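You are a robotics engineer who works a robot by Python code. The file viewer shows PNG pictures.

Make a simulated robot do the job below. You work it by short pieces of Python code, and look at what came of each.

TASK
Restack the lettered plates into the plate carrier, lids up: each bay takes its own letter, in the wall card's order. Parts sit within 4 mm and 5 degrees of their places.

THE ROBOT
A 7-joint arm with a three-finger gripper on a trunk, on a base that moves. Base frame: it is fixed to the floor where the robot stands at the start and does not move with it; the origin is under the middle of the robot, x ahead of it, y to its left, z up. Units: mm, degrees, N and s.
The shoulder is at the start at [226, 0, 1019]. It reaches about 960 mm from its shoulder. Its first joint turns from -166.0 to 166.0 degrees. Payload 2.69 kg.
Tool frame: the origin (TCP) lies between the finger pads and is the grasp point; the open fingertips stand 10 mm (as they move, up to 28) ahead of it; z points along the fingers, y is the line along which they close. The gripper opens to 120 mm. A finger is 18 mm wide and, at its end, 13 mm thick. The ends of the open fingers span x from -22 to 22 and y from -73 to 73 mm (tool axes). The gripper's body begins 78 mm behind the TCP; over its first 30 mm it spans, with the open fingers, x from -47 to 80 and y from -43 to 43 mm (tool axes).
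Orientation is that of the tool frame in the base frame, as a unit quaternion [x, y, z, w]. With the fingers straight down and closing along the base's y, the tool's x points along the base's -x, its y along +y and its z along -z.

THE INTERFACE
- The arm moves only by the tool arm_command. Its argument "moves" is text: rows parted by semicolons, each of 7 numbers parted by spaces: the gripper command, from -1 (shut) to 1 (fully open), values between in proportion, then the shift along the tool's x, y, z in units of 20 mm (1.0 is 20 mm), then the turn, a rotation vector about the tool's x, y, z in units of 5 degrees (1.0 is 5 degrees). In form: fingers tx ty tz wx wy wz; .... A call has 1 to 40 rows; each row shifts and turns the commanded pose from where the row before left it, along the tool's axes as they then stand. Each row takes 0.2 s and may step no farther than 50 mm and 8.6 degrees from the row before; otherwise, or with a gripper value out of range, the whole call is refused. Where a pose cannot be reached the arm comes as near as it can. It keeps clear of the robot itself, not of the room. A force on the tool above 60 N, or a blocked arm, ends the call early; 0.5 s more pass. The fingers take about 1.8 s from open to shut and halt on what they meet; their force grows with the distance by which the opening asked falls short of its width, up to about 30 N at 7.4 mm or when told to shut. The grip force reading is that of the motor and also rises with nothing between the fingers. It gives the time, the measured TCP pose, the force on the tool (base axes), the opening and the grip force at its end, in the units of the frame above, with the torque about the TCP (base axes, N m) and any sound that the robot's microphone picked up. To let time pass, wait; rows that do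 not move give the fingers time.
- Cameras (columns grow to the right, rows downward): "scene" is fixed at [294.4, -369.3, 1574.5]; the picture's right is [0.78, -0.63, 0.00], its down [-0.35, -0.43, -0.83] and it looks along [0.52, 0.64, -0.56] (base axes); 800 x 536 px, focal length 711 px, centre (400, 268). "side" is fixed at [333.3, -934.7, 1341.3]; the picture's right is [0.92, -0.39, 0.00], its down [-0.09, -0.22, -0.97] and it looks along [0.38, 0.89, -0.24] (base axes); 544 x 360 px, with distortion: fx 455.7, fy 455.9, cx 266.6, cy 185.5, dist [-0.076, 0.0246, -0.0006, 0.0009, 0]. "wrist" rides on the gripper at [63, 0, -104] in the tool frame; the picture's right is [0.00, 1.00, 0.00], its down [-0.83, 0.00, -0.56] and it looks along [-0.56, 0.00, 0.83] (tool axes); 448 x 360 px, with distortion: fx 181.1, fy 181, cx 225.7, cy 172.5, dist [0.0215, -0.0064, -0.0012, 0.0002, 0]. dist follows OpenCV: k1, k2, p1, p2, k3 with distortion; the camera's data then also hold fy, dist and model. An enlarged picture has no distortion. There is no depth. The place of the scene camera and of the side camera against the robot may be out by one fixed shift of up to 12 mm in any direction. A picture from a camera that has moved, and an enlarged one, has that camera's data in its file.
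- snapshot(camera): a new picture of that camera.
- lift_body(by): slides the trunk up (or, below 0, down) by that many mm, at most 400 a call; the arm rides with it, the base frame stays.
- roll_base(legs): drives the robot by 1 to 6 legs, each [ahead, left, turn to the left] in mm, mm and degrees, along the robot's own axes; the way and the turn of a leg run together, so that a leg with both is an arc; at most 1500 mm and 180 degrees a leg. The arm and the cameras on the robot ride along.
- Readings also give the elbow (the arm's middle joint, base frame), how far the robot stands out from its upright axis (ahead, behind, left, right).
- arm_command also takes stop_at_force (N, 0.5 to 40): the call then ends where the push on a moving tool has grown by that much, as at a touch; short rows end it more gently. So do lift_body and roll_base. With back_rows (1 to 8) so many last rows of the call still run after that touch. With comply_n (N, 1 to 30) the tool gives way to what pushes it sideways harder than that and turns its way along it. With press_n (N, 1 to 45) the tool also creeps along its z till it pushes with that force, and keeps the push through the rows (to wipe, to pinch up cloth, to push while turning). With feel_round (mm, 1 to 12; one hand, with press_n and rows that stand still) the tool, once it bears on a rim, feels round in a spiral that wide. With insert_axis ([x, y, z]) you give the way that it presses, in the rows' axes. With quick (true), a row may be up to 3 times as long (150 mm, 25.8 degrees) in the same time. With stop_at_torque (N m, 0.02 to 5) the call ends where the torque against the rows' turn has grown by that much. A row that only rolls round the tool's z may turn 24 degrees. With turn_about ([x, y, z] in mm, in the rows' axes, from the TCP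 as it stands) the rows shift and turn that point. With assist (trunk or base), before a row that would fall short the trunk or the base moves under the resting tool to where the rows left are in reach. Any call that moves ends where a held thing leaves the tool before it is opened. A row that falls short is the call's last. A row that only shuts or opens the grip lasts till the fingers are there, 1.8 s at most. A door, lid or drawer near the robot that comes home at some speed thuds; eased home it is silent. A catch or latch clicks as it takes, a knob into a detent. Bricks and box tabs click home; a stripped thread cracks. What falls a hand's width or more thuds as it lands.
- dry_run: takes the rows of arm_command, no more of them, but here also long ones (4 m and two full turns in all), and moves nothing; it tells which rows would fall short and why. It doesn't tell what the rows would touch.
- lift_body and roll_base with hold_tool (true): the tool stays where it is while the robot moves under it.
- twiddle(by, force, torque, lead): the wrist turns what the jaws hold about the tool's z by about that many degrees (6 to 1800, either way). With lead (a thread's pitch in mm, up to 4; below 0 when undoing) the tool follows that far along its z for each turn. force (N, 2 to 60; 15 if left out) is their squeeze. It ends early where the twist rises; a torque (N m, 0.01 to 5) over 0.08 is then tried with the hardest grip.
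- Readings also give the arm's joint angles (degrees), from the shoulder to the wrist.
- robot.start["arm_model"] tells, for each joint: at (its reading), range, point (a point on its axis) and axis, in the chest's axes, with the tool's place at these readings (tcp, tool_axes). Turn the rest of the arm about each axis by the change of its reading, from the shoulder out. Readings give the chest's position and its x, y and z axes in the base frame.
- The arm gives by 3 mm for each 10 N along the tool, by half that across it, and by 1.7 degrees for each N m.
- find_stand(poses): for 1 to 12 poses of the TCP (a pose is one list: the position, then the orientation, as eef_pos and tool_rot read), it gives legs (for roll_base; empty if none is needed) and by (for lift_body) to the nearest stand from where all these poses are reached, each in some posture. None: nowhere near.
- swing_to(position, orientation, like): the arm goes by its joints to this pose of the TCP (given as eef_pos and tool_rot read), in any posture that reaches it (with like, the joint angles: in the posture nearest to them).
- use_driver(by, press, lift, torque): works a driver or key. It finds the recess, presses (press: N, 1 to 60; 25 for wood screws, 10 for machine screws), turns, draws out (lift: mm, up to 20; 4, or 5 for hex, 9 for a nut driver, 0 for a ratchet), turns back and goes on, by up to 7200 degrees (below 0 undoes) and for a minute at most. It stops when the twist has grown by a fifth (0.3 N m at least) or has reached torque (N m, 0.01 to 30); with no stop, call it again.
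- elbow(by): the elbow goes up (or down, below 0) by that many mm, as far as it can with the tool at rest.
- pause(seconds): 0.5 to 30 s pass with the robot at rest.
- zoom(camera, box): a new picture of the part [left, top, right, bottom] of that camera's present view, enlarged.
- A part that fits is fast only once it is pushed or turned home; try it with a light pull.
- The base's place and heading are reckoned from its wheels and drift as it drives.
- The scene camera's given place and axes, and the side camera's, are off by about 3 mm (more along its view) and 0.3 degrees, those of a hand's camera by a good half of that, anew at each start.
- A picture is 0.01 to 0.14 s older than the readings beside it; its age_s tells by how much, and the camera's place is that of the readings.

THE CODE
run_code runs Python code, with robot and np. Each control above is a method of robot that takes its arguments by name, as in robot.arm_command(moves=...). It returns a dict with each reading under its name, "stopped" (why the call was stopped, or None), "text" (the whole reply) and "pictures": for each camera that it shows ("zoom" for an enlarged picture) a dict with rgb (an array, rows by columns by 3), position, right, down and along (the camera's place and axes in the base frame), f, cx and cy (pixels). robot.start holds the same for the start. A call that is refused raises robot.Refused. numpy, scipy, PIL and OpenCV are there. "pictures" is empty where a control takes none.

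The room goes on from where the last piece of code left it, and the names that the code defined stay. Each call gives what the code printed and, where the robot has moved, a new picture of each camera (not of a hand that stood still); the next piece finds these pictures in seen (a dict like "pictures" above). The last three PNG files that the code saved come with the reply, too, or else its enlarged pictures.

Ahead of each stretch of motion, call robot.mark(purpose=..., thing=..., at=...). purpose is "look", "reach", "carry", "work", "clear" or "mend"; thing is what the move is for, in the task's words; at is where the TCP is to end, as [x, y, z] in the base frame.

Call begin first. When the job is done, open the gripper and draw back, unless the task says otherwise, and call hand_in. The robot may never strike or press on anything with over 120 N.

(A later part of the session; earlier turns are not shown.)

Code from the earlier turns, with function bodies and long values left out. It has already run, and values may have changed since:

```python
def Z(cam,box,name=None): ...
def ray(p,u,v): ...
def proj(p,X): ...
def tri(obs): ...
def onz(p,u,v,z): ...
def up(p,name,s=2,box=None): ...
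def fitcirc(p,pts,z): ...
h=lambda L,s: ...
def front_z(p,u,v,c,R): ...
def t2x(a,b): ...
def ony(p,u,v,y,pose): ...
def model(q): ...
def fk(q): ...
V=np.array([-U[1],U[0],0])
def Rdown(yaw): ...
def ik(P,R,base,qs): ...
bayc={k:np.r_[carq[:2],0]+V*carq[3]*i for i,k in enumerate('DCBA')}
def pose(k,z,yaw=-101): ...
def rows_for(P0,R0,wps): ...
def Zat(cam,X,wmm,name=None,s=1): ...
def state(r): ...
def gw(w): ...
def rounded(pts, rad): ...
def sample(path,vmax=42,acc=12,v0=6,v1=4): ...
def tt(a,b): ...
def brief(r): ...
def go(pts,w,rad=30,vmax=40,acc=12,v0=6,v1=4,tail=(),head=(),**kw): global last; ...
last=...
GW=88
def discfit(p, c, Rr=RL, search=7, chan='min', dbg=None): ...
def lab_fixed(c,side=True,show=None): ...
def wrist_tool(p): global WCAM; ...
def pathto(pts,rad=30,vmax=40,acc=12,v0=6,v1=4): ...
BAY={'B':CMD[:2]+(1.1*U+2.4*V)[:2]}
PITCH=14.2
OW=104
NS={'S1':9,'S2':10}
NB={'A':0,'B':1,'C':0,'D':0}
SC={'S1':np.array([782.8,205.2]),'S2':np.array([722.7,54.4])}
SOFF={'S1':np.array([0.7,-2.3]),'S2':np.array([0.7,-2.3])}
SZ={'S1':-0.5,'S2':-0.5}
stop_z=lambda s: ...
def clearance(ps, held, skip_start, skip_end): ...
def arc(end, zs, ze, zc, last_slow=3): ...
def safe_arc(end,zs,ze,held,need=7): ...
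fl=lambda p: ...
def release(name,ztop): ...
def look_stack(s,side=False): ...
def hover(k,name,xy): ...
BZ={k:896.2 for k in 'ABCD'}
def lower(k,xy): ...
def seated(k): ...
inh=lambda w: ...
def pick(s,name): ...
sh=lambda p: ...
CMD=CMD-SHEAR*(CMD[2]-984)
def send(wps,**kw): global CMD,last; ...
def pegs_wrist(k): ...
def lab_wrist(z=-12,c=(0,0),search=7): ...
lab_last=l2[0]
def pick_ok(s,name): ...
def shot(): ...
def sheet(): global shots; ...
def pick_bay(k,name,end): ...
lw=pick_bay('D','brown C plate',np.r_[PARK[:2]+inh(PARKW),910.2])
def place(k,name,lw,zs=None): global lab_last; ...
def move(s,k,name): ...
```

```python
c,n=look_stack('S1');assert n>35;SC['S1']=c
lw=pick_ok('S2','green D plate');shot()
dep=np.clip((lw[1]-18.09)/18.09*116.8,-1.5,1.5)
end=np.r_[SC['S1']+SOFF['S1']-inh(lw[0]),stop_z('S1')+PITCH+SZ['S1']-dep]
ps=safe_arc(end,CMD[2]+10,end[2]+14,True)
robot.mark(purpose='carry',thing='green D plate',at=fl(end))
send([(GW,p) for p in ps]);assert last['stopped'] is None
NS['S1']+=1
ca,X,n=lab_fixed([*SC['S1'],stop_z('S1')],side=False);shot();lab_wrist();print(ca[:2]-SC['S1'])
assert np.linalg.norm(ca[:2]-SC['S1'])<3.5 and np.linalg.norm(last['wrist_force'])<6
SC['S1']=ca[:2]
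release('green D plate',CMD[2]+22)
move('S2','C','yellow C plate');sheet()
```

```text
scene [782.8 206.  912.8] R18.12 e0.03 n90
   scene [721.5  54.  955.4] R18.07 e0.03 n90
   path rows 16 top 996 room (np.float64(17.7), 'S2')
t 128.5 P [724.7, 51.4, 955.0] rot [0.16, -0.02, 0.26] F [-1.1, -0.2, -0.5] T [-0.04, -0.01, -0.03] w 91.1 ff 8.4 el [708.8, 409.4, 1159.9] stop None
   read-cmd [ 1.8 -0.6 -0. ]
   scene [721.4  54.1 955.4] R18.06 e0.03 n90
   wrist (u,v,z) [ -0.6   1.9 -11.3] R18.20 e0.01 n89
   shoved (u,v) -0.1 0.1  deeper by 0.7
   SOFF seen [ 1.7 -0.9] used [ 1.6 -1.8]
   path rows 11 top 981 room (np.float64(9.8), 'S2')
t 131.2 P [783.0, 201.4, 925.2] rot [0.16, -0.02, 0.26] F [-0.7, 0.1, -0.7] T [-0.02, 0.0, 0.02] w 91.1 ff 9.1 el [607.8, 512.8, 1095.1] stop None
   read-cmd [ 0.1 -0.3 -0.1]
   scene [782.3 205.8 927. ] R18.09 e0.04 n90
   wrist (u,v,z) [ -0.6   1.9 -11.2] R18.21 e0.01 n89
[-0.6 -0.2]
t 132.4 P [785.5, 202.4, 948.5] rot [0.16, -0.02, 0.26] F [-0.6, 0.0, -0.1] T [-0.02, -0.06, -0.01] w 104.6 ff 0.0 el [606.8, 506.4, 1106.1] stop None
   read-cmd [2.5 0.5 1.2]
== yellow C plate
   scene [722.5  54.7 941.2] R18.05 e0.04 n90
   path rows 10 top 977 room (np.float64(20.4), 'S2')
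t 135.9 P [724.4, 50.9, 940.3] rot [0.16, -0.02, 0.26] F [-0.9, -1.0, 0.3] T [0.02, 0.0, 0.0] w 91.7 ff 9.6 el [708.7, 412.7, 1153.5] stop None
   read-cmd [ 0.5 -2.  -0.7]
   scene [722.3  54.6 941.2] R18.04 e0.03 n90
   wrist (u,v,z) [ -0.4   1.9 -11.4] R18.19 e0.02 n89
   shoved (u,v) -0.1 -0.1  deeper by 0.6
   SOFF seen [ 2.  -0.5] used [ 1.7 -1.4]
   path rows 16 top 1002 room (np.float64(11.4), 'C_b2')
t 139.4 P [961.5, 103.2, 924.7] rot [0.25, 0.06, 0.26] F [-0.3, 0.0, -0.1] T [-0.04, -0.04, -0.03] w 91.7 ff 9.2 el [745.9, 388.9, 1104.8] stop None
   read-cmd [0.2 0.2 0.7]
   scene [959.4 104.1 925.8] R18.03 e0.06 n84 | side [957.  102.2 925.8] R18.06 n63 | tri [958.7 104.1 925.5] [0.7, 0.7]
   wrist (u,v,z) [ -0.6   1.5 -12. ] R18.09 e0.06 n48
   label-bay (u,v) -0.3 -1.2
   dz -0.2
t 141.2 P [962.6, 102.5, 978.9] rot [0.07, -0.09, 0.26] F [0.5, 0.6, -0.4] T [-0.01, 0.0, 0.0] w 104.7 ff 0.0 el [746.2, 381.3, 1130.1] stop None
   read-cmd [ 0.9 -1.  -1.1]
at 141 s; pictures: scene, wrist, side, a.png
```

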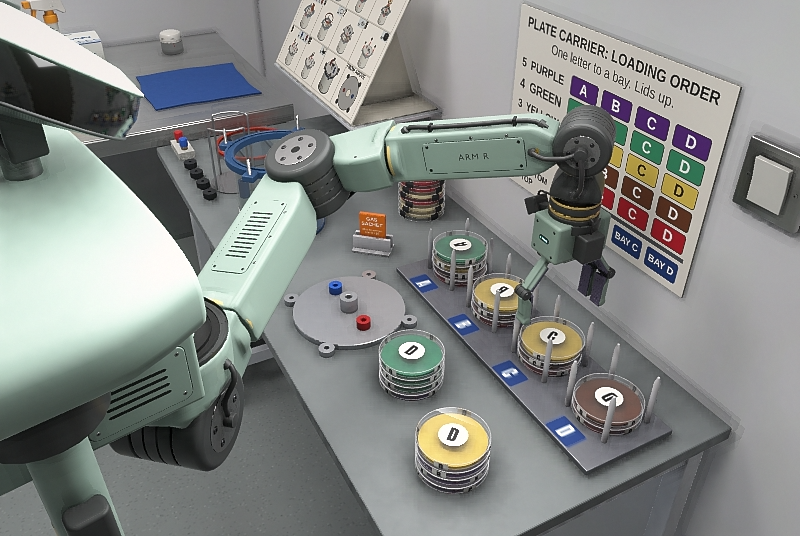

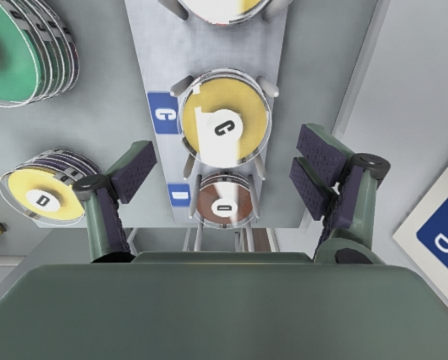

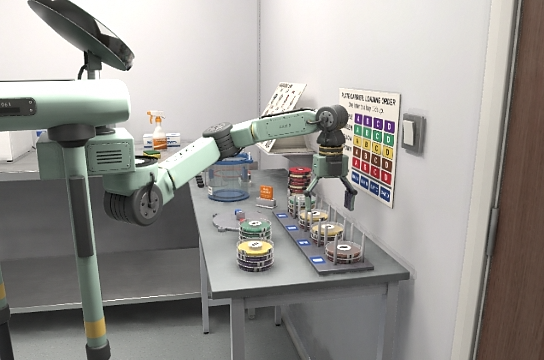

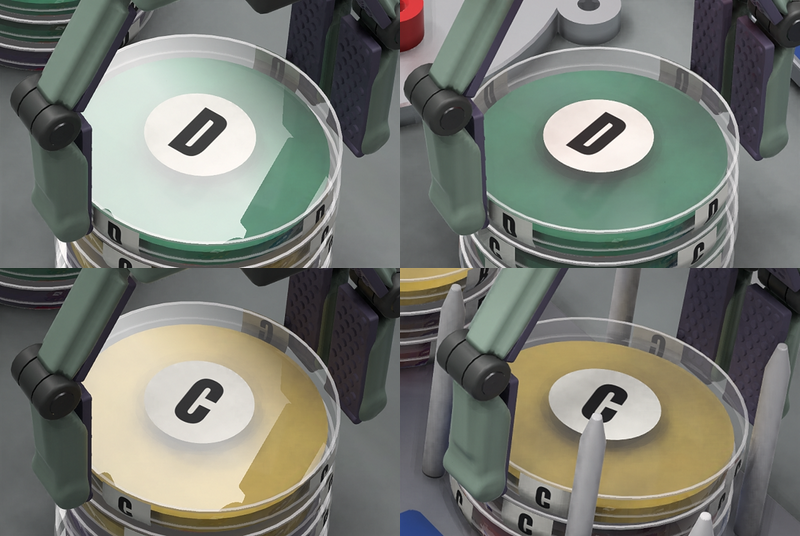

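```python
move('S2','D','yellow D plate')
move('S1','D','green D plate');sheet()
```

```text
== yellow D plate
   scene [721.8  55.  927. ] R18.07 e0.03 n90
   path rows 13 top 996 room (np.float64(24.1), 'C_b2')
t 144.9 P [723.8, 53.2, 926.4] rot [0.16, -0.02, 0.26] F [-0.4, 0.6, 0.5] T [0.02, -0.02, -0.05] w 91.2 ff 9.9 el [712.1, 411.8, 1144.1] stop None
   read-cmd [ 0.6 -0.3 -0.6]
   scene [721.5  55.  927. ] R18.03 e0.03 n90
   wrist (u,v,z) [ -0.6   0.2 -12.9] R17.95 e0.01 n89
   shoved (u,v) -0.2 -0.1  deeper by -0.9
   SOFF seen [ 1.8 -1.9] used [ 1.8 -1.1]
   path rows 16 top 1002 room (np.float64(11.4), 'D_b2')
t 148.4 P [938.4, -17.0, 925.7] rot [0.23, -0.1, 0.26] F [0.0, -0.2, 0.2] T [-0.01, -0.05, 0.01] w 91.2 ff 8.9 el [783.0, 305.5, 1121.0] stop None
   read-cmd [ 0.2 -0.6 -0.1]
   scene [935.5 -16.9 925.8] R18.01 e0.04 n86 | side [934.  -18.5 925.8] R17.99 n74 | tri [935.4 -16.8 925.2] [0.4, 0.4]
   wrist (u,v,z) [ -0.6   0.2 -12.8] R17.97 e0.02 n65
   label-bay (u,v) -0.2 -0.4
   dz -0.2
t 150.3 P [939.1, -15.3, 978.3] rot [0.16, -0.02, 0.26] F [-1.0, 0.0, 0.3] T [0.06, 0.01, 0.02] w 104.9 ff 0.0 el [773.5, 297.2, 1149.8] stop None
   read-cmd [ 0.6  0.7 -1.7]
== green D plate
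   scene [782.3 205.6 927. ] R18.10 e0.04 n90
   path rows 14 top 996 room (np.float64(23.9), 'D_b1')
t 154.1 P [783.0, 203.1, 926.1] rot [0.16, -0.02, 0.26] F [0.1, 0.4, 0.2] T [-0.02, -0.02, -0.03] w 91.0 ff 9.2 el [604.6, 509.5, 1115.2] stop None
   read-cmd [0.6 0.8 0.1]
   scene [782.9 205.3 927. ] R18.10 e0.04 n90
   wrist (u,v,z) [ -0.6   1.7 -10.7] R18.30 e0.01 n90
   shoved (u,v) 0.6 -0.1  deeper by 1.3
   SOFF seen [-0.1 -1.9] used [ 0.5 -2.8]
   path rows 16 top 1002 room (np.float64(11.2), 'D_f1')
t 157.7 P [939.8, -17.2, 937.0] rot [0.16, -0.02, 0.26] F [0.2, 0.1, 3.0] T [0.02, 0.0, 0.03] w 91.0 ff 9.5 el [785.6, 303.8, 1128.8] stop None
   read-cmd [ 1.7  0.4 -0.8]
   scene [936.4 -16.3 940. ] R18.02 e0.03 n90 | side [934.8 -18.2 940. ] R17.96 n85 | tri [936.4 -16.1 939.3] [0.4, 0.4]
   wrist (u,v,z) [ -0.6   1.7 -10.7] R18.30 e0.01 n68
   label-bay (u,v) 0.7 0.5
   dz -0.3
t 159.5 P [939.8, -17.0, 980.4] rot [0.16, -0.02, 0.26] F [-0.4, -0.2, -0.2] T [0.02, -0.01, 0.02] w 103.9 ff 0.0 el [776.5, 296.2, 1152.4] stop None
   read-cmd [1.4 0.3 0.4]
at 160 s; pictures: scene, wrist, side, a.png
```

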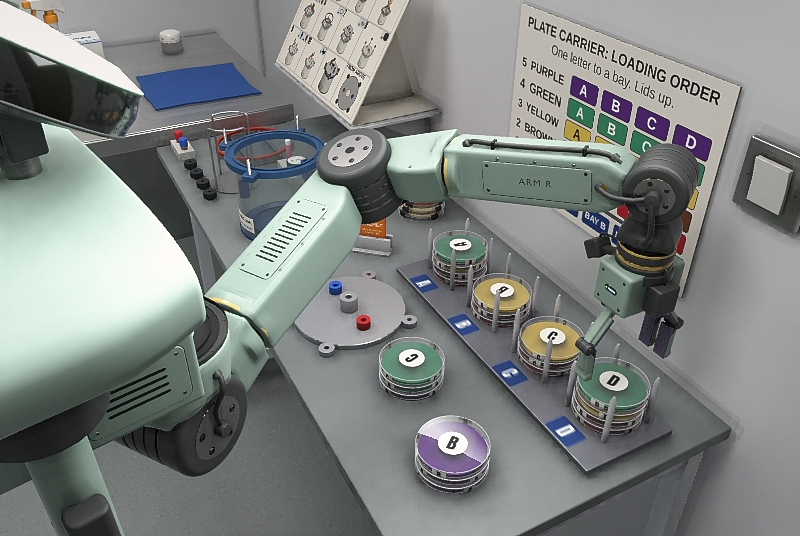

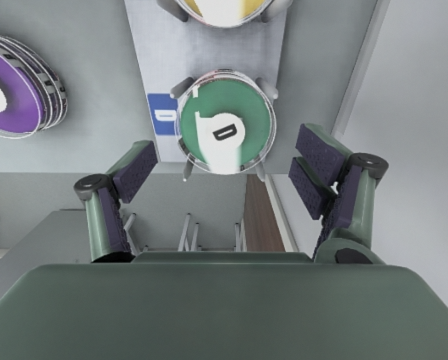

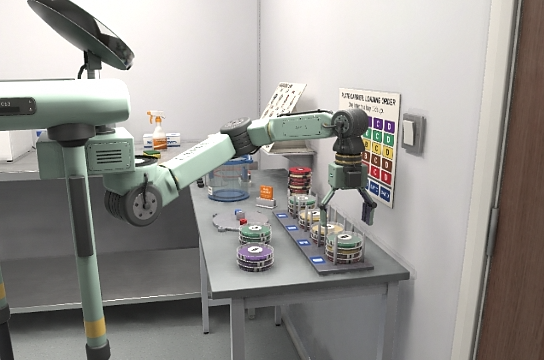

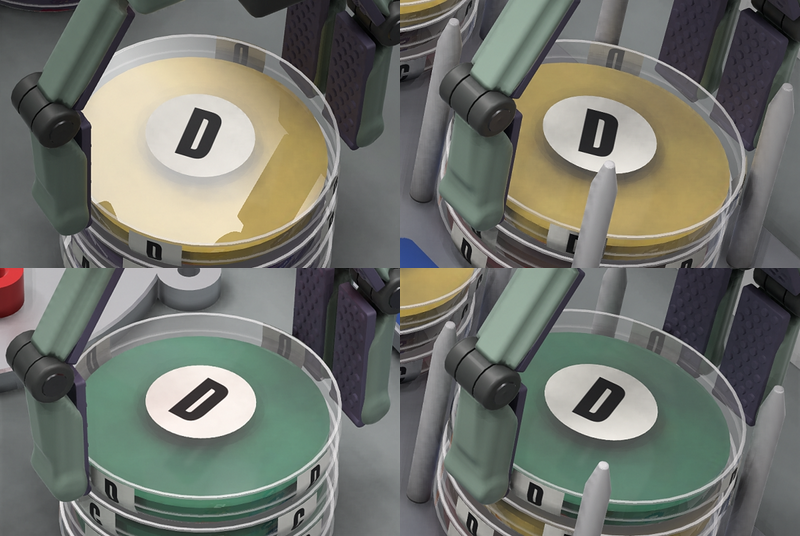

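```python
move('S1','C','green C plate')
move('S1','B','green B plate');sheet();print(SZ,SOFF,NS,NB)
```

```text
== green C plate
   scene [782.9 206.  912.8] R18.10 e0.05 n90
   path rows 14 top 996 room (np.float64(23.7), 'D_b1')
t 163.4 P [783.8, 203.1, 912.3] rot [0.16, -0.02, 0.26] F [-0.5, 0.3, 0.3] T [0.01, 0.03, -0.02] w 91.3 ff 9.4 el [602.9, 512.7, 1110.1] stop None
   read-cmd [1.1 0.1 0.1]
   scene [783.1 205.9 912.8] R18.10 e0.05 n90
   wrist (u,v,z) [ -0.4   1.8 -11.6] R18.14 e0.01 n87
   shoved (u,v) 0.2 -0.0  deeper by 0.4
   SOFF seen [ 0.3 -1.6] used [ 0.3 -2.5]
   path rows 15 top 1002 room (np.float64(11.4), 'C_f1')
t 166.9 P [962.2, 103.8, 939.3] rot [0.16, -0.02, 0.26] F [-0.1, 0.6, 0.3] T [0.03, -0.02, -0.04] w 91.3 ff 9.1 el [739.8, 385.7, 1126.9] stop None
   read-cmd [0.5 0.  0.9]
   scene [959.9 105.  940. ] R18.06 e0.05 n90 | side [957.7 103.4 940. ] R17.98 n82 | tri [959.1 104.8 939.8] [0.6, 0.6]
   wrist (u,v,z) [ -0.7   1.5 -12. ] R18.09 e0.08 n50
   label-bay (u,v) -0.1 -0.4
   dz -0.1
t 168.5 P [963.5, 104.2, 980.9] rot [0.16, -0.02, 0.26] F [0.2, 0.2, -0.3] T [-0.03, -0.01, 0.02] w 104.9 ff 0.1 el [740.2, 381.1, 1153.4] stop None
   read-cmd [1.6 0.1 0.9]
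== green B plate
   scene [783.5 206.2 898.6] R18.09 e0.04 n90
   path rows 13 top 996 room (np.float64(24.7), 'C_b1')
t 172.6 P [786.2, 203.3, 898.5] rot [0.16, -0.02, 0.26] F [0.6, 0.4, -0.3] T [-0.01, -0.04, -0.01] w 91.4 ff 11.7 el [604.5, 512.6, 1102.8] stop None
   read-cmd [ 2.9 -0.1  0.4]
   scene [784.1 206.1 898.6] R18.10 e0.05 n90
   wrist (u,v,z) [ -0.6   1.4 -12. ] R18.09 e0.02 n82
   shoved (u,v) 0.6 0.0  deeper by -0.0
   SOFF seen [-0.4 -1.6] used [ 0.3 -2.1]
   path rows 16 top 1002 room (np.float64(11.7), 'B_f1')
t 176.3 P [987.2, 225.7, 938.0] rot [0.16, -0.02, 0.26] F [-0.6, -0.4, -0.2] T [-0.01, -0.05, 0.01] w 91.4 ff 11.5 el [704.1, 440.0, 1113.1] stop None
   read-cmd [ 1.5  0.1 -0.3]
   scene [985.9 227.5 940. ] R18.10 e0.05 n90 | side [982.8 226.7 940. ] R18.02 n82 | tri [983.4 226.2 940.8] [1.0, 1.0]
   wrist (u,v,z) [ -0.7   1.4 -12. ] R18.09 e0.02 n50
   label-bay (u,v) 0.7 -0.5
   dz 0.6
t 177.9 P [986.9, 227.0, 981.0] rot [0.23, -0.1, 0.26] F [-0.4, 0.3, 0.3] T [-0.02, -0.02, 0.05] w 103.7 ff 0.1 el [703.0, 429.0, 1134.2] stop None
   read-cmd [1.  1.1 1. ]
{'S1': np.float64(-0.46719869920029283), 'S2': np.float64(-0.253086506333306)} {'S1': array([ 0. , -1.9]), 'S2': array([ 1.8, -1.4])} {'S1': 1, 'S2': 3} {'A': 4, 'B': 4, 'C': 4, 'D': 4}
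at 178 s; pictures: scene, wrist, side, a.png
```

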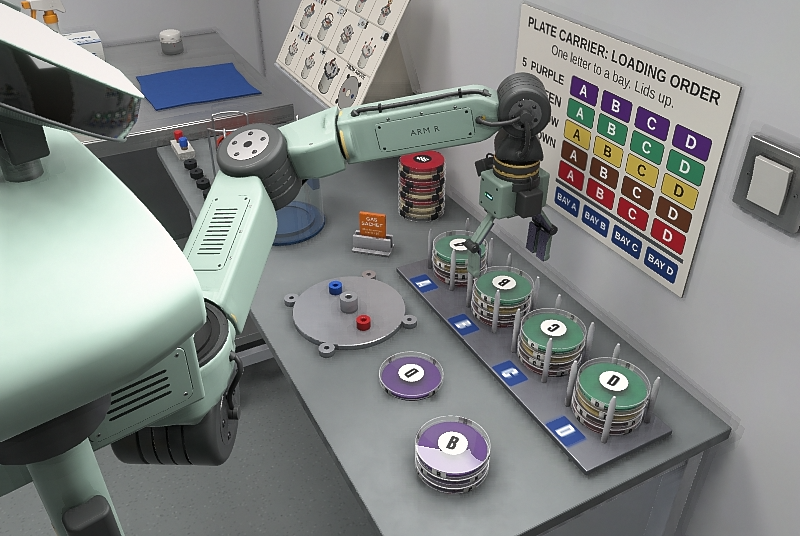

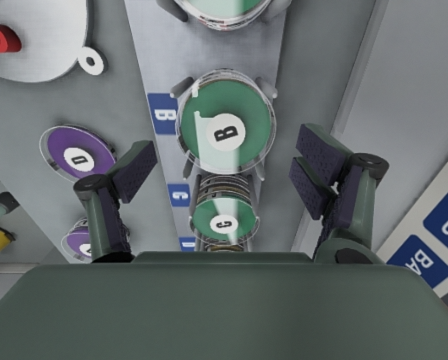

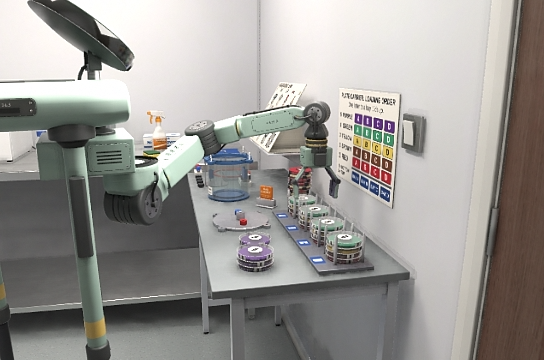

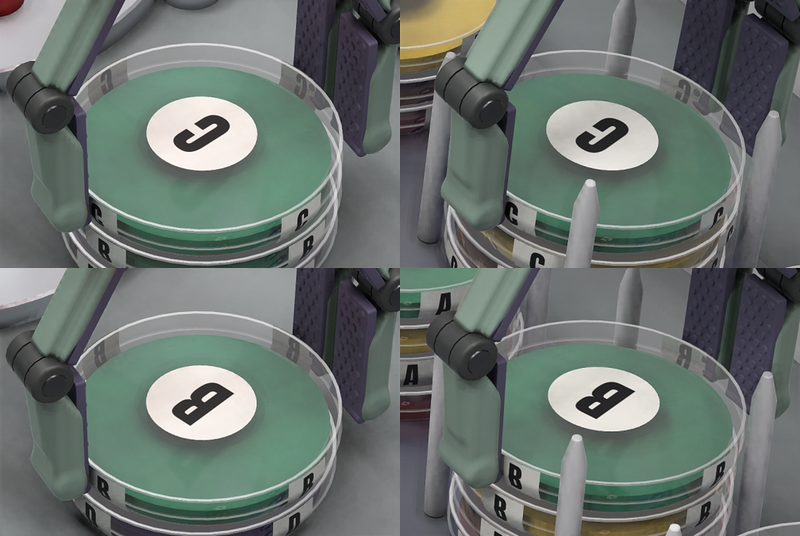

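```python
SZ['S1']=0.1
move('S1','D','purple D plate')
move('S2','B','purple B plate');sheet()
```

```text
== purple D plate
   scene [782.9 206.8 884.4] R18.10 e0.04 n90
   path rows 14 top 996 room (np.float64(25.0), 'B_b2')
t 182.2 P [782.5, 205.5, 883.5] rot [0.16, -0.02, 0.26] F [0.4, 1.1, -0.7] T [0.02, -0.06, 0.02] w 91.9 ff 9.6 el [602.0, 517.0, 1098.9] stop None
   read-cmd [ 0.2  1.4 -1. ]
   scene [782.5 206.9 884.4] R18.09 e0.04 n90
   wrist (u,v,z) [ -0.4   0.6 -11.7] R18.13 e0.02 n60
   shoved (u,v) -0.5 -0.0  deeper by 0.3
   SOFF seen [ 0.5 -2.4] used [ 0.  -1.9]
   path rows 17 top 1002 room (np.float64(11.0), 'D_b2')
t 186.0 P [939.3, -16.8, 953.0] rot [0.16, -0.02, 0.26] F [0.6, -0.1, -0.2] T [0.0, 0.01, 0.0] w 91.9 ff 8.7 el [780.1, 301.8, 1137.2] stop None
   read-cmd [ 1.4 -0.5 -0. ]
   scene [935.8 -17.2 954.2] R18.03 e0.03 n90 | side [934.2 -18.9 954.2] R17.97 n86 | tri [935.7 -17.1 953.7] [0.4, 0.4]
   wrist (u,v,z) [ -0.4   0.5 -11.9] R18.11 e0.01 n66
   label-bay (u,v) 0.2 -0.6
   dz -0.1
t 187.7 P [940.3, -16.6, 978.9] rot [0.16, -0.02, 0.26] F [0.2, -0.4, 1.2] T [0.0, -0.01, 0.02] w 103.9 ff 0.0 el [773.7, 298.5, 1151.4] stop None
   read-cmd [ 2.2 -0.5 -1.1]
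== purple B plate
   scene [721.6  54.7 912.8] R18.08 e0.03 n89
   path rows 13 top 996 room (np.float64(28.5), 'D_f1')
t 191.4 P [724.1, 54.7, 911.1] rot [0.09, 0.07, 0.26] F [0.9, -0.6, 0.7] T [-0.01, 0.02, 0.02] w 91.1 ff 8.8 el [721.2, 411.8, 1126.9] stop None
   read-cmd [ 1.2  1.9 -1.4]
   scene [721.7  54.7 912.8] R18.06 e0.04 n90
   wrist (u,v,z) [ -0.7   0.3 -10.7] R18.29 e0.02 n89
   shoved (u,v) 0.2 -0.0  deeper by 1.3
   SOFF seen [ 1.4 -2. ] used [ 1.8 -1.4]
   path rows 17 top 1002 room (np.float64(11.0), 'B_f1')
t 195.3 P [987.3, 226.6, 952.3] rot [0.09, 0.07, 0.26] F [-0.7, 1.0, -0.4] T [0.01, 0.0, 0.0] w 91.1 ff 9.1 el [702.5, 440.4, 1116.7] stop None
   read-cmd [ 1.5 -0.4  1.1]
   scene [986.3 227.2 954.2] R18.11 e0.05 n90 | side [982.9 225.4 954.2] R18.01 n77 | tri [984.2 226.3 954.5] [1.0, 1.0]
   wrist (u,v,z) [ -0.8  -0.4 -12. ] R18.09 e0.04 n49
   label-bay (u,v) 1.5 -0.2
   dz 0.1
t 196.7 P [986.1, 227.6, 979.3] rot [0.16, -0.02, 0.26] F [0.1, -0.8, 0.0] T [0.0, 0.0, 0.0] w 103.6 ff 0.0 el [703.4, 432.0, 1129.1] stop None
   read-cmd [ 0.2  0.3 -0.7]
at 197 s; pictures: scene, wrist, side, a.png
```

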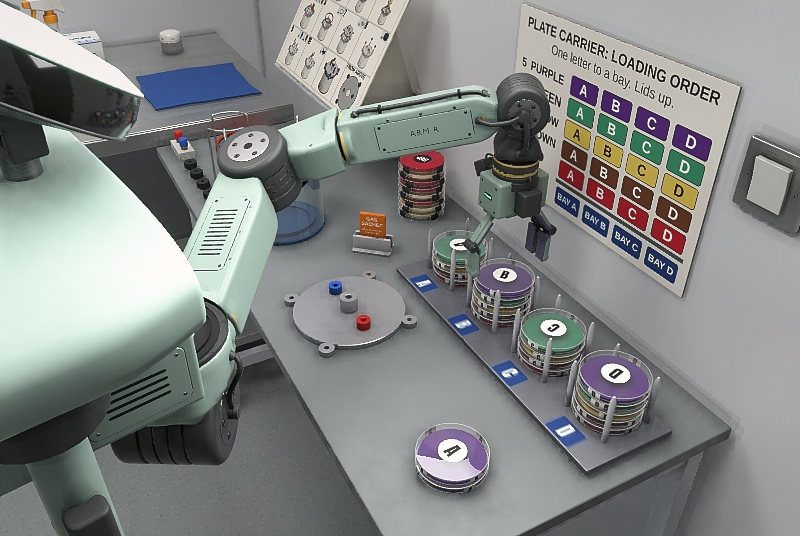

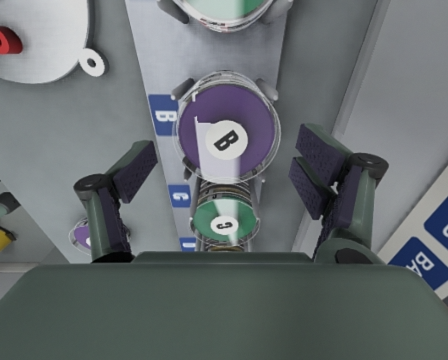

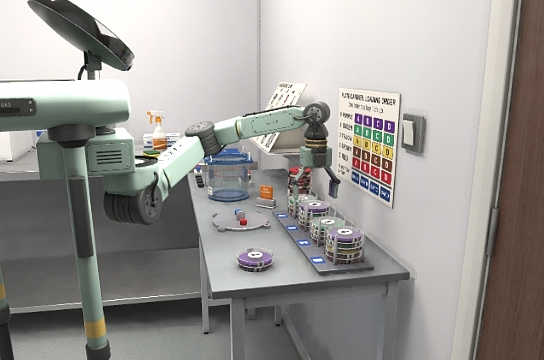

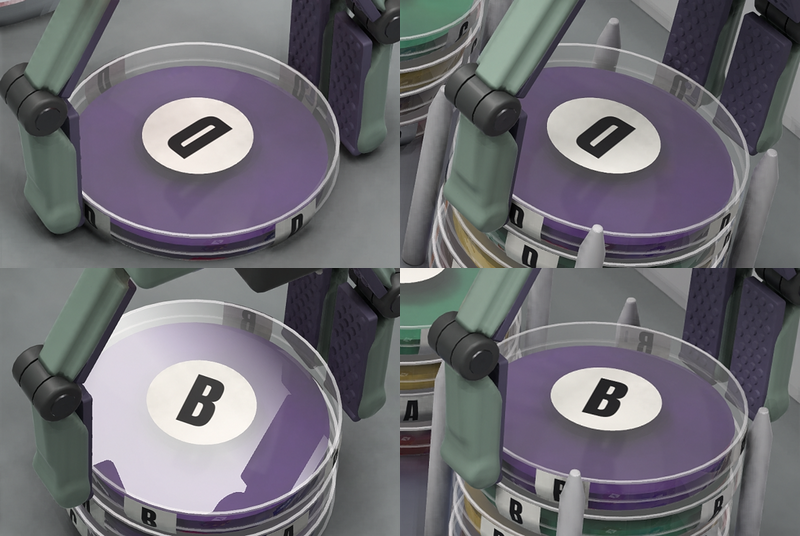

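```python
move('S2','A','purple A plate')
SZ['S2']=max(SZ['S2'],0.3)
lw=pick_ok('S2','purple C plate');shot();place('C','purple C plate',lw);shot()
end=np.array([800.,140.,1050.])
robot.mark(purpose='clear',thing='purple C plate',at=fl(end))
ps=pathto([[*CMD[:2],1030],end],rad=[(48,70)],vmax=36,acc=10,v0=5,v1=5)
send([(OW,CMD)]+[(OW if p[2]<985 else 120,p) for p in ps]);sheet()
```

```text
== purple A plate
   scene [722.3  55.1 898.6] R18.07 e0.03 n90
   path rows 16 top 996 room (np.float64(24.0), 'B_b2')
t 201.0 P [725.9, 52.4, 899.5] rot [0.25, 0.06, 0.26] F [0.5, -0.6, 0.4] T [-0.01, 0.02, -0.01] w 91.6 ff 10.1 el [722.7, 415.4, 1119.7] stop None
   read-cmd [ 2.4 -0.4  0.8]
   scene [722.5  55.2 898.6] R18.06 e0.04 n90
   wrist (u,v,z) [ -0.7   0.9 -12.9] R17.95 e0.00 n89
   shoved (u,v) 0.2 0.1  deeper by -0.9
   SOFF seen [ 1.3 -1.7] used [ 1.6 -1.6]
   path rows 19 top 1002 room (np.float64(10.4), 'A_f1')
t 205.1 P [1009.3, 349.1, 953.2] rot [0.25, 0.06, 0.26] F [1.2, -0.4, 1.8] T [-0.05, 0.01, -0.01] w 91.6 ff 10.0 el [681.6, 463.8, 1102.5] stop None
   read-cmd [ 0.4  1.7 -0.1]
   scene [1009.7  349.4  954.2] R18.10 e0.05 n90 | side [1005.6  347.2  954.2] R17.95 n66 | tri [1007.1  348.   954.7] [1.3, 1.3]
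   wrist (u,v,z) [ -0.6   0.9 -12.9] R17.95 e0.02 n57
   label-bay (u,v) 0.8 -0.2
   dz 0.0
t 206.7 P [1009.4, 347.9, 980.8] rot [0.16, -0.02, 0.26] F [0.1, -0.2, -0.9] T [0.01, -0.01, -0.01] w 103.9 ff 0.1 el [683.6, 458.2, 1113.6] stop None
   read-cmd [0.4 0.3 0.8]
   scene [721.9  54.8 884.4] R18.06 e0.03 n90
   path rows 19 top 996 room (np.float64(24.5), 'A_b2')
t 212.0 P [724.7, 52.1, 884.5] rot [0.25, 0.06, 0.26] F [0.0, 0.1, 0.1] T [0.0, -0.01, -0.01] w 91.8 ff 8.6 el [722.8, 413.2, 1131.7] stop None
   read-cmd [ 1.9 -0.2 -0.2]
   scene [722.1  54.8 884.4] R18.05 e0.04 n90
   wrist (u,v,z) [ -0.5   1.6 -11.5] R18.17 e0.02 n90
   shoved (u,v) 0.2 0.0  deeper by 0.5
   SOFF seen [ 1.4 -1. ] used [ 1.5 -1.6]
   path rows 16 top 1002 room (np.float64(11.3), 'C_f1')
t 215.7 P [964.4, 104.2, 953.5] rot [0.25, 0.06, 0.26] F [0.0, -0.2, 1.1] T [0.03, 0.0, 0.03] w 91.8 ff 9.0 el [744.3, 385.1, 1123.6] stop None
   read-cmd [ 2.5 -0.1  1. ]
   scene [961.4 105.5 954.2] R18.04 e0.05 n90 | side [958.8 103.4 954.2] R17.93 n82 | tri [960.6 105.5 953.9] [0.7, 0.7]
   wrist (u,v,z) [ -0.5   1.3 -12. ] R18.09 e0.01 n49
   label-bay (u,v) 1.3 0.5
   dz -0.2
t 218.5 P [803.4, 141.0, 1049.1] rot [0.16, -0.02, 0.26] F [-1.0, 0.5, -1.7] T [0.04, -0.01, -0.03] w 119.3 ff 0.0 el [664.1, 451.9, 1166.7] stop None
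   read-cmd [ 3.   0.5 -0.9]
at 219 s; pictures: scene, wrist, side, a.png
```

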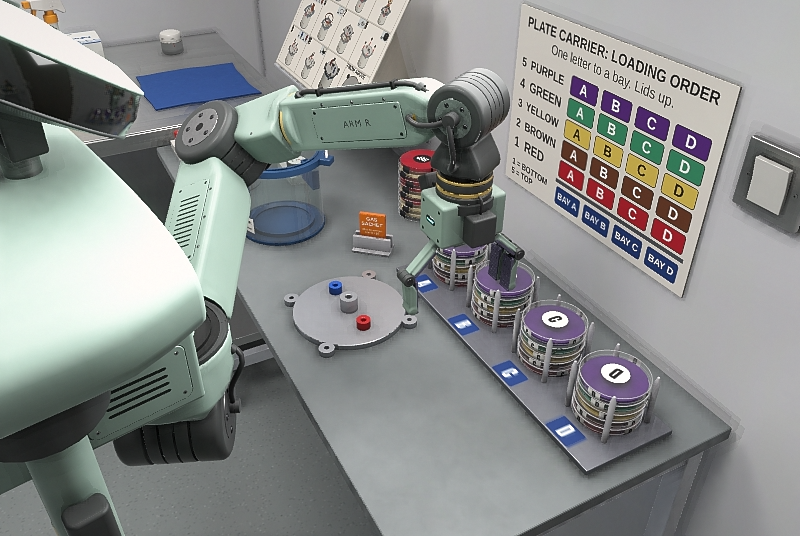

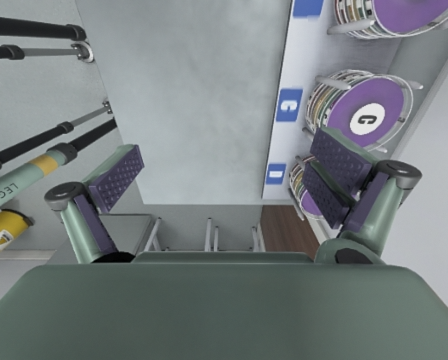

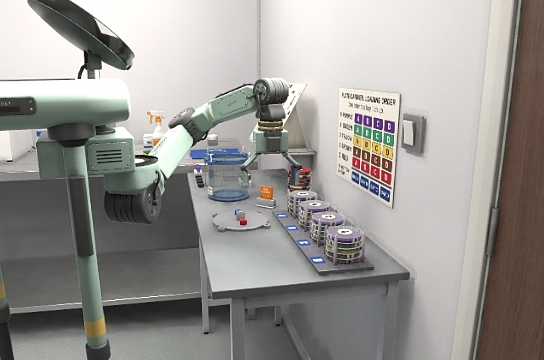

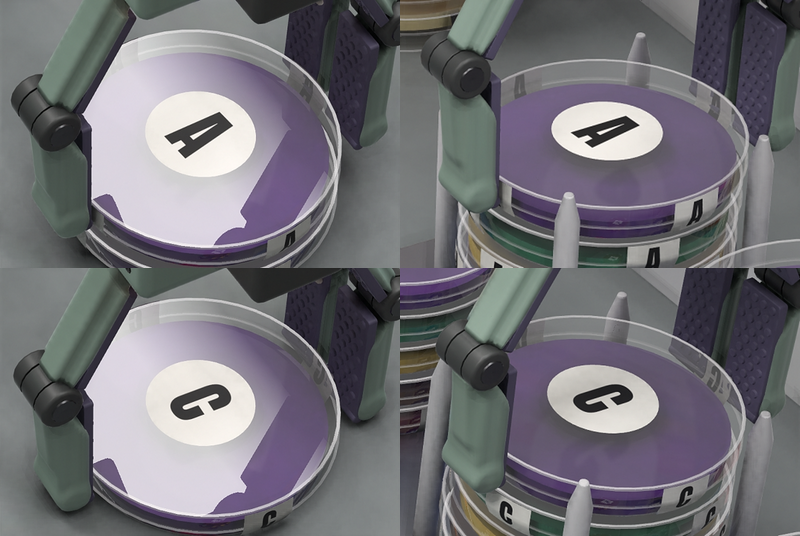

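```python
for k in 'CD':
    ca,X,n=lab_fixed([*bayc[k][:2],954.2]);print(k,X[:2]-bayc[k][:2])
for k in 'AB':
    b=Zat('side',[*bayc[k][:2],954.6],150);c,r_,e,n=discfit(b,[*bayc[k][:2],954.6],search=5);print(k,'side only',c[:2]-bayc[k][:2],r_,n)
up(Z('scene',[420,225,570,345]),'a.png',2);up(Z('scene',[505,290,675,450]),'b.png',2);up(Z('side',[275,180,380,275]),'c.png',3)
```

```text
scene [961.5 105.6 954.2] R18.06 e0.05 n90 | side [958.9 103.7 954.2] R18.03 n82 | tri [960.5 105.4 954. ] [0.7, 0.7]
C [1.3 0.2]
   scene [935.6 -17.  954.2] R18.04 e0.04 n90 | side [934.  -18.9 954.2] R18.06 n80 | tri [935.6 -16.8 953.6] [0.4, 0.4]
D [-0.  -0.4]
A side only [-1.3 -2.1] 18.012662329825883 69
B side only [-0.7 -3. ] 18.029408831019023 75
at 219 s; pictures: a.png, b.png, c.png
```

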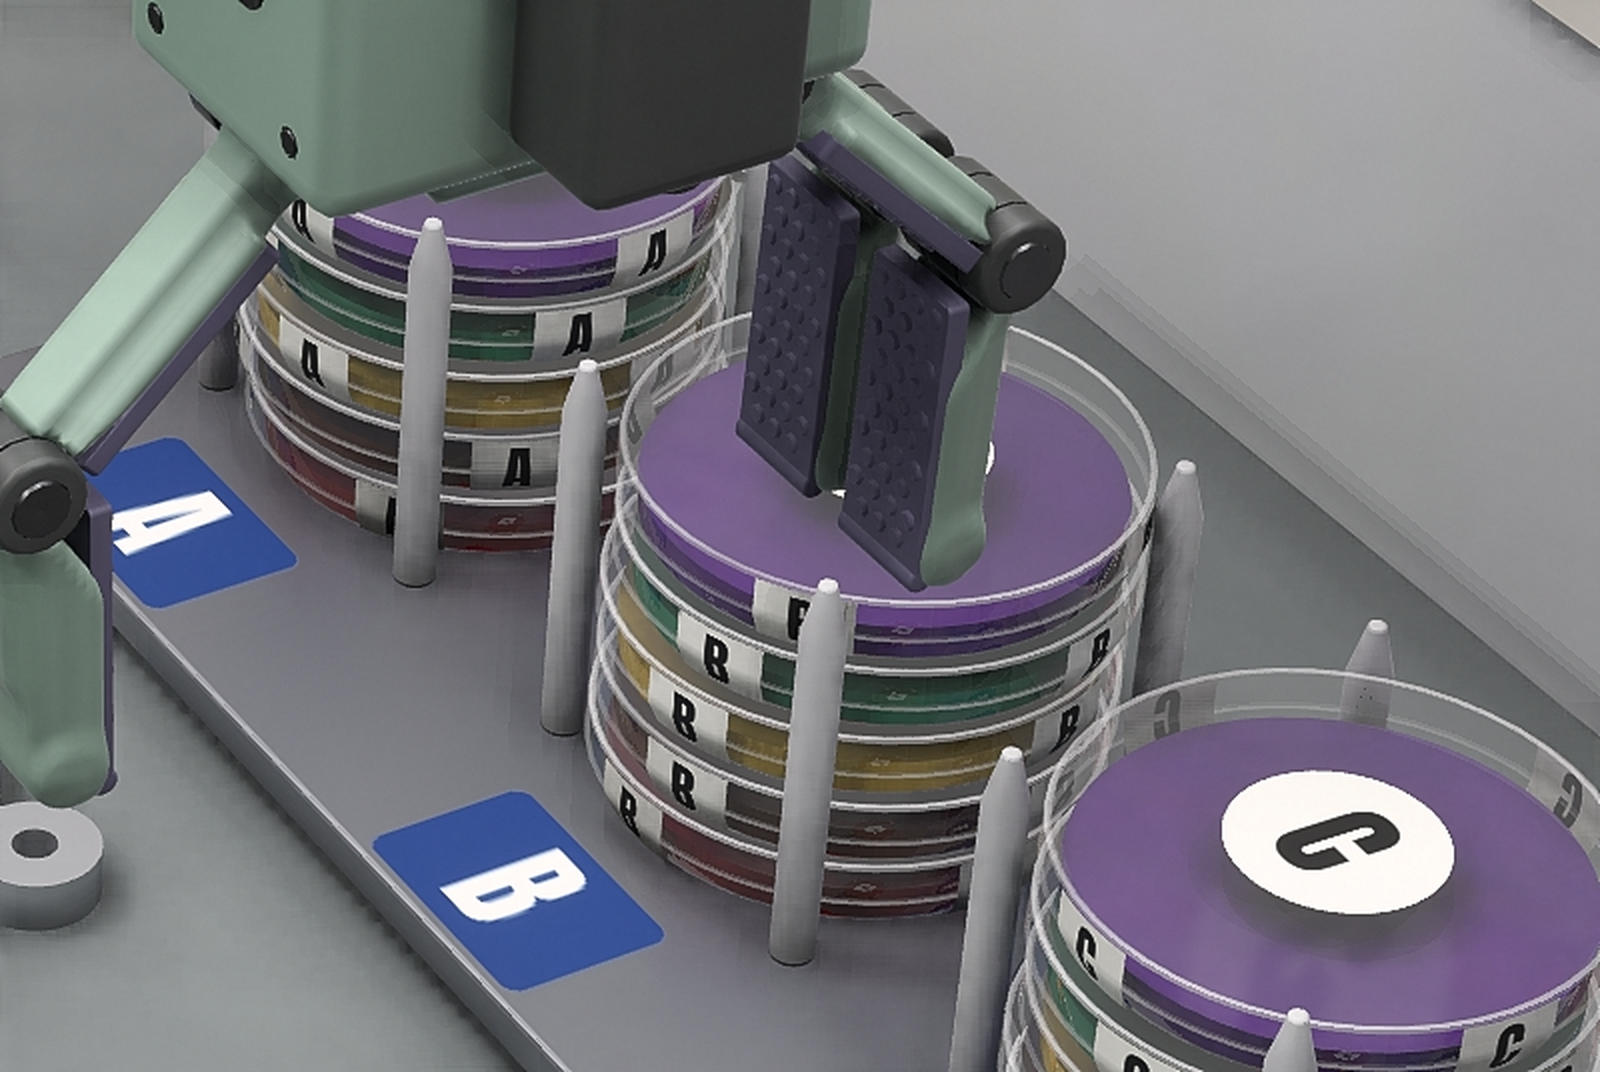

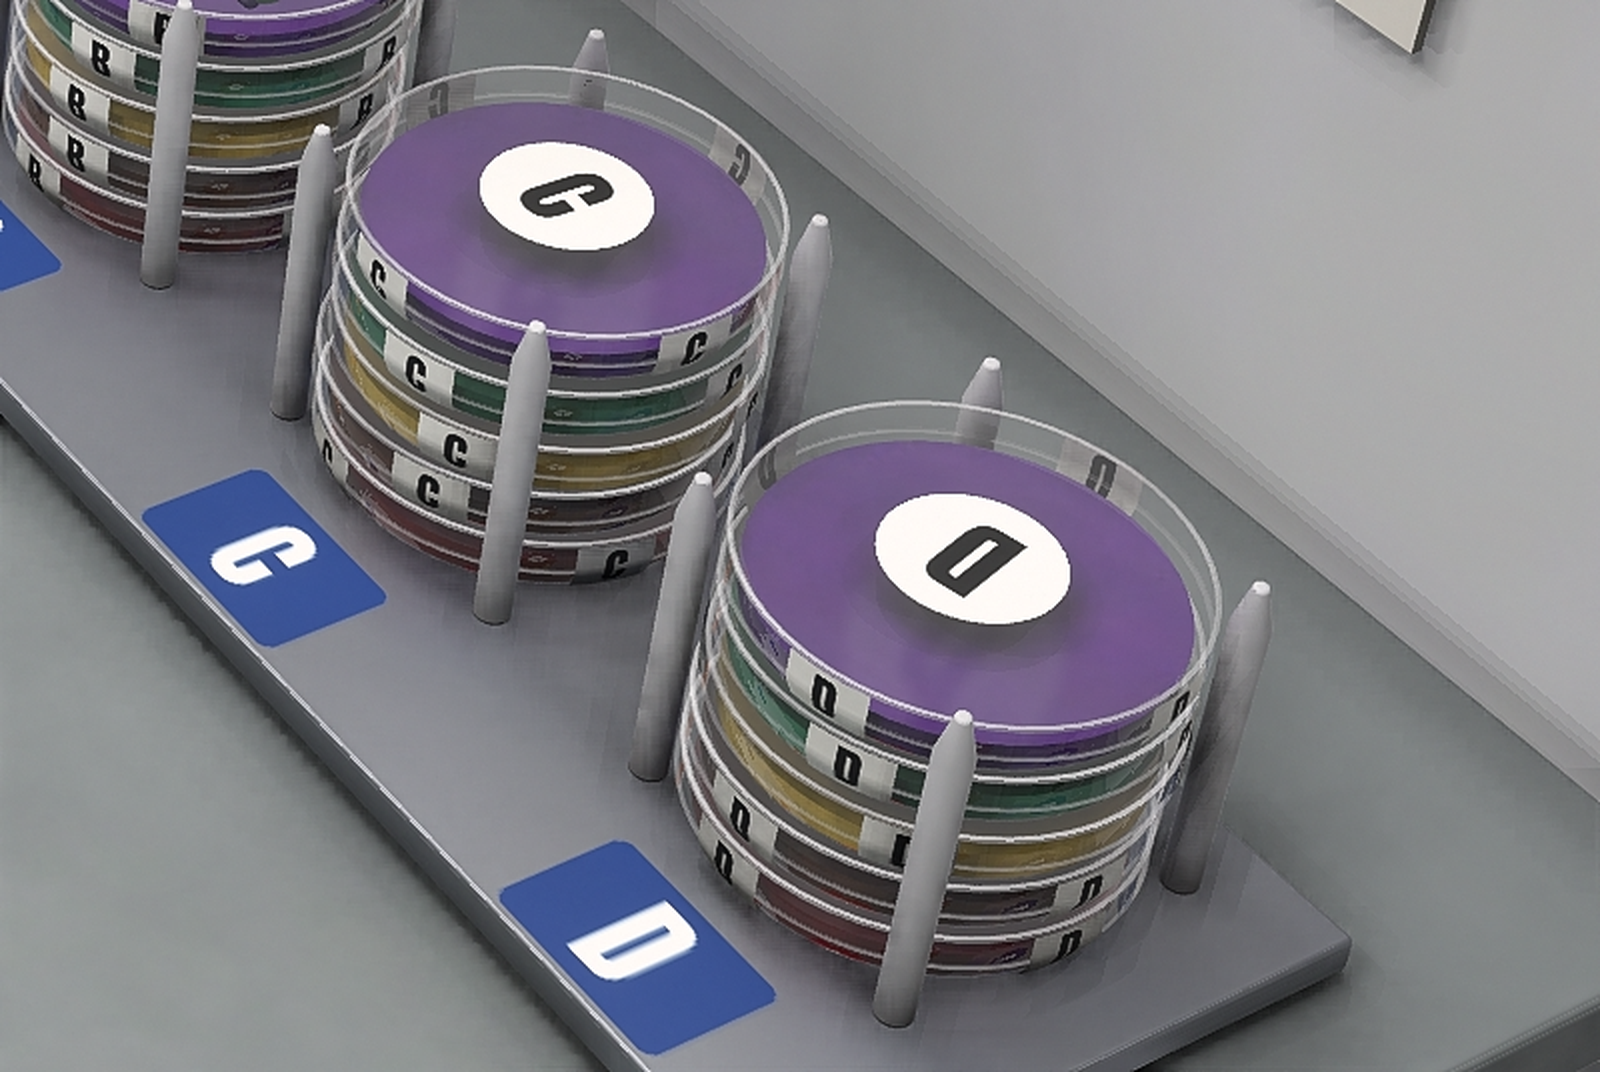

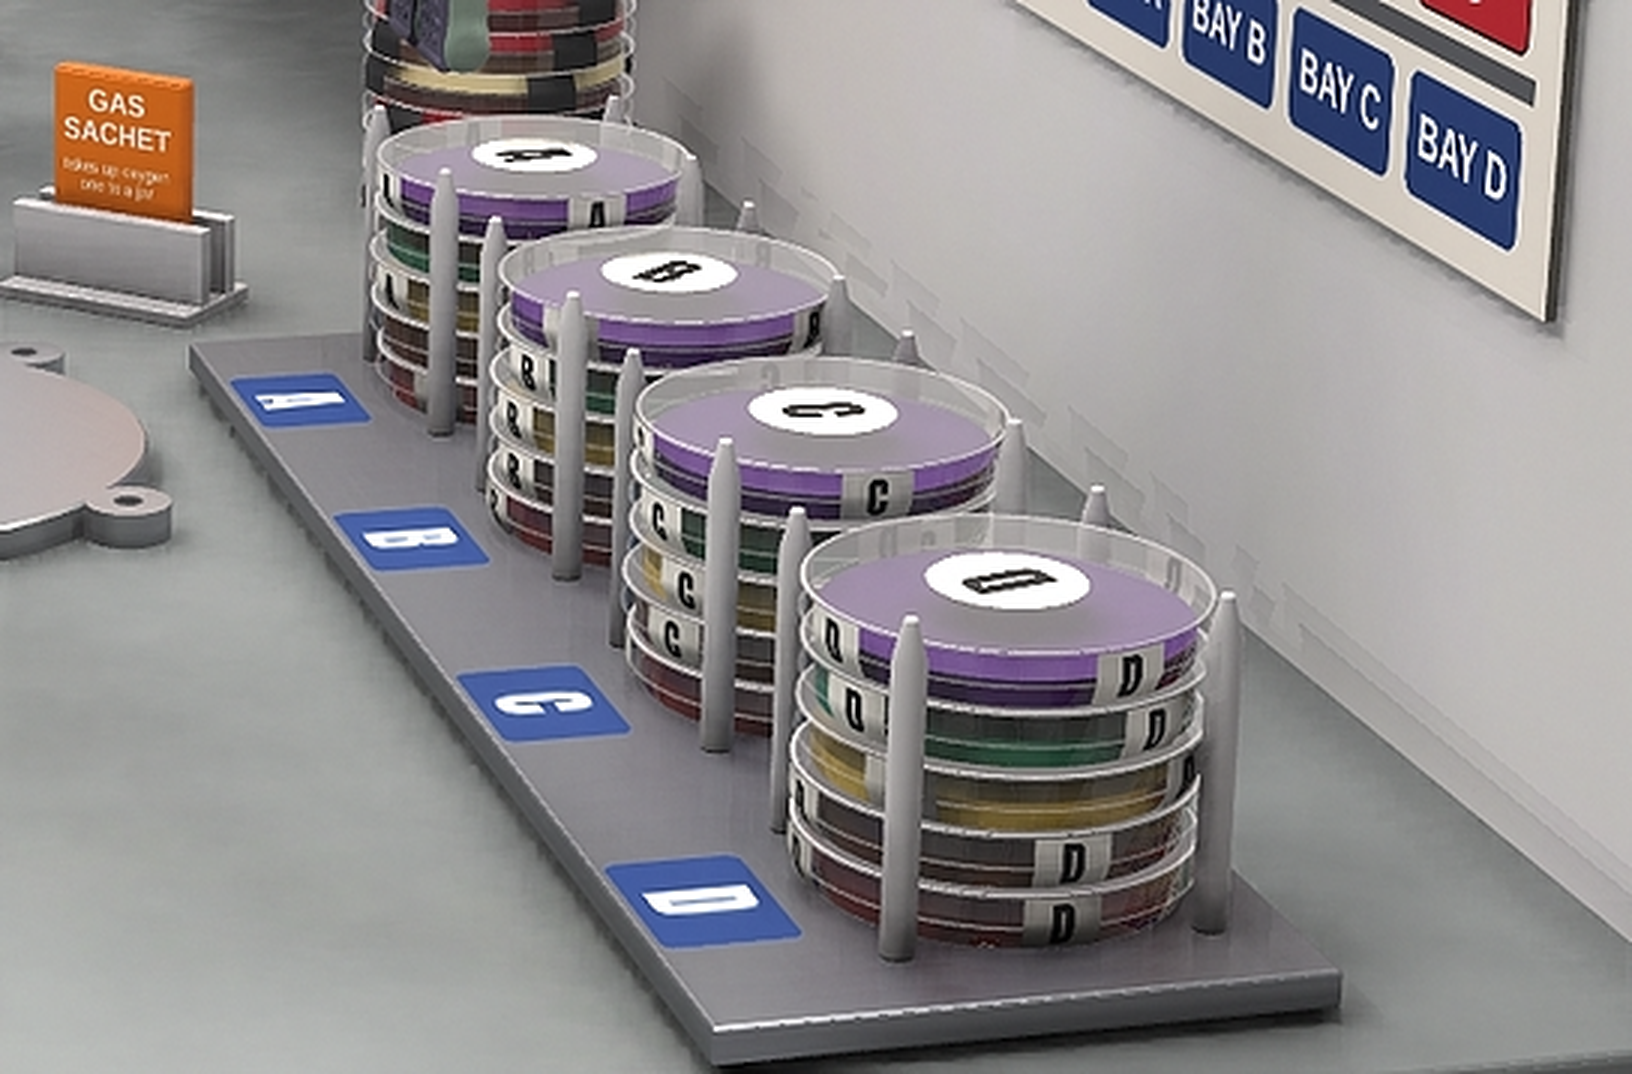

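Request:
hand_in()

```text
Handed in.
```

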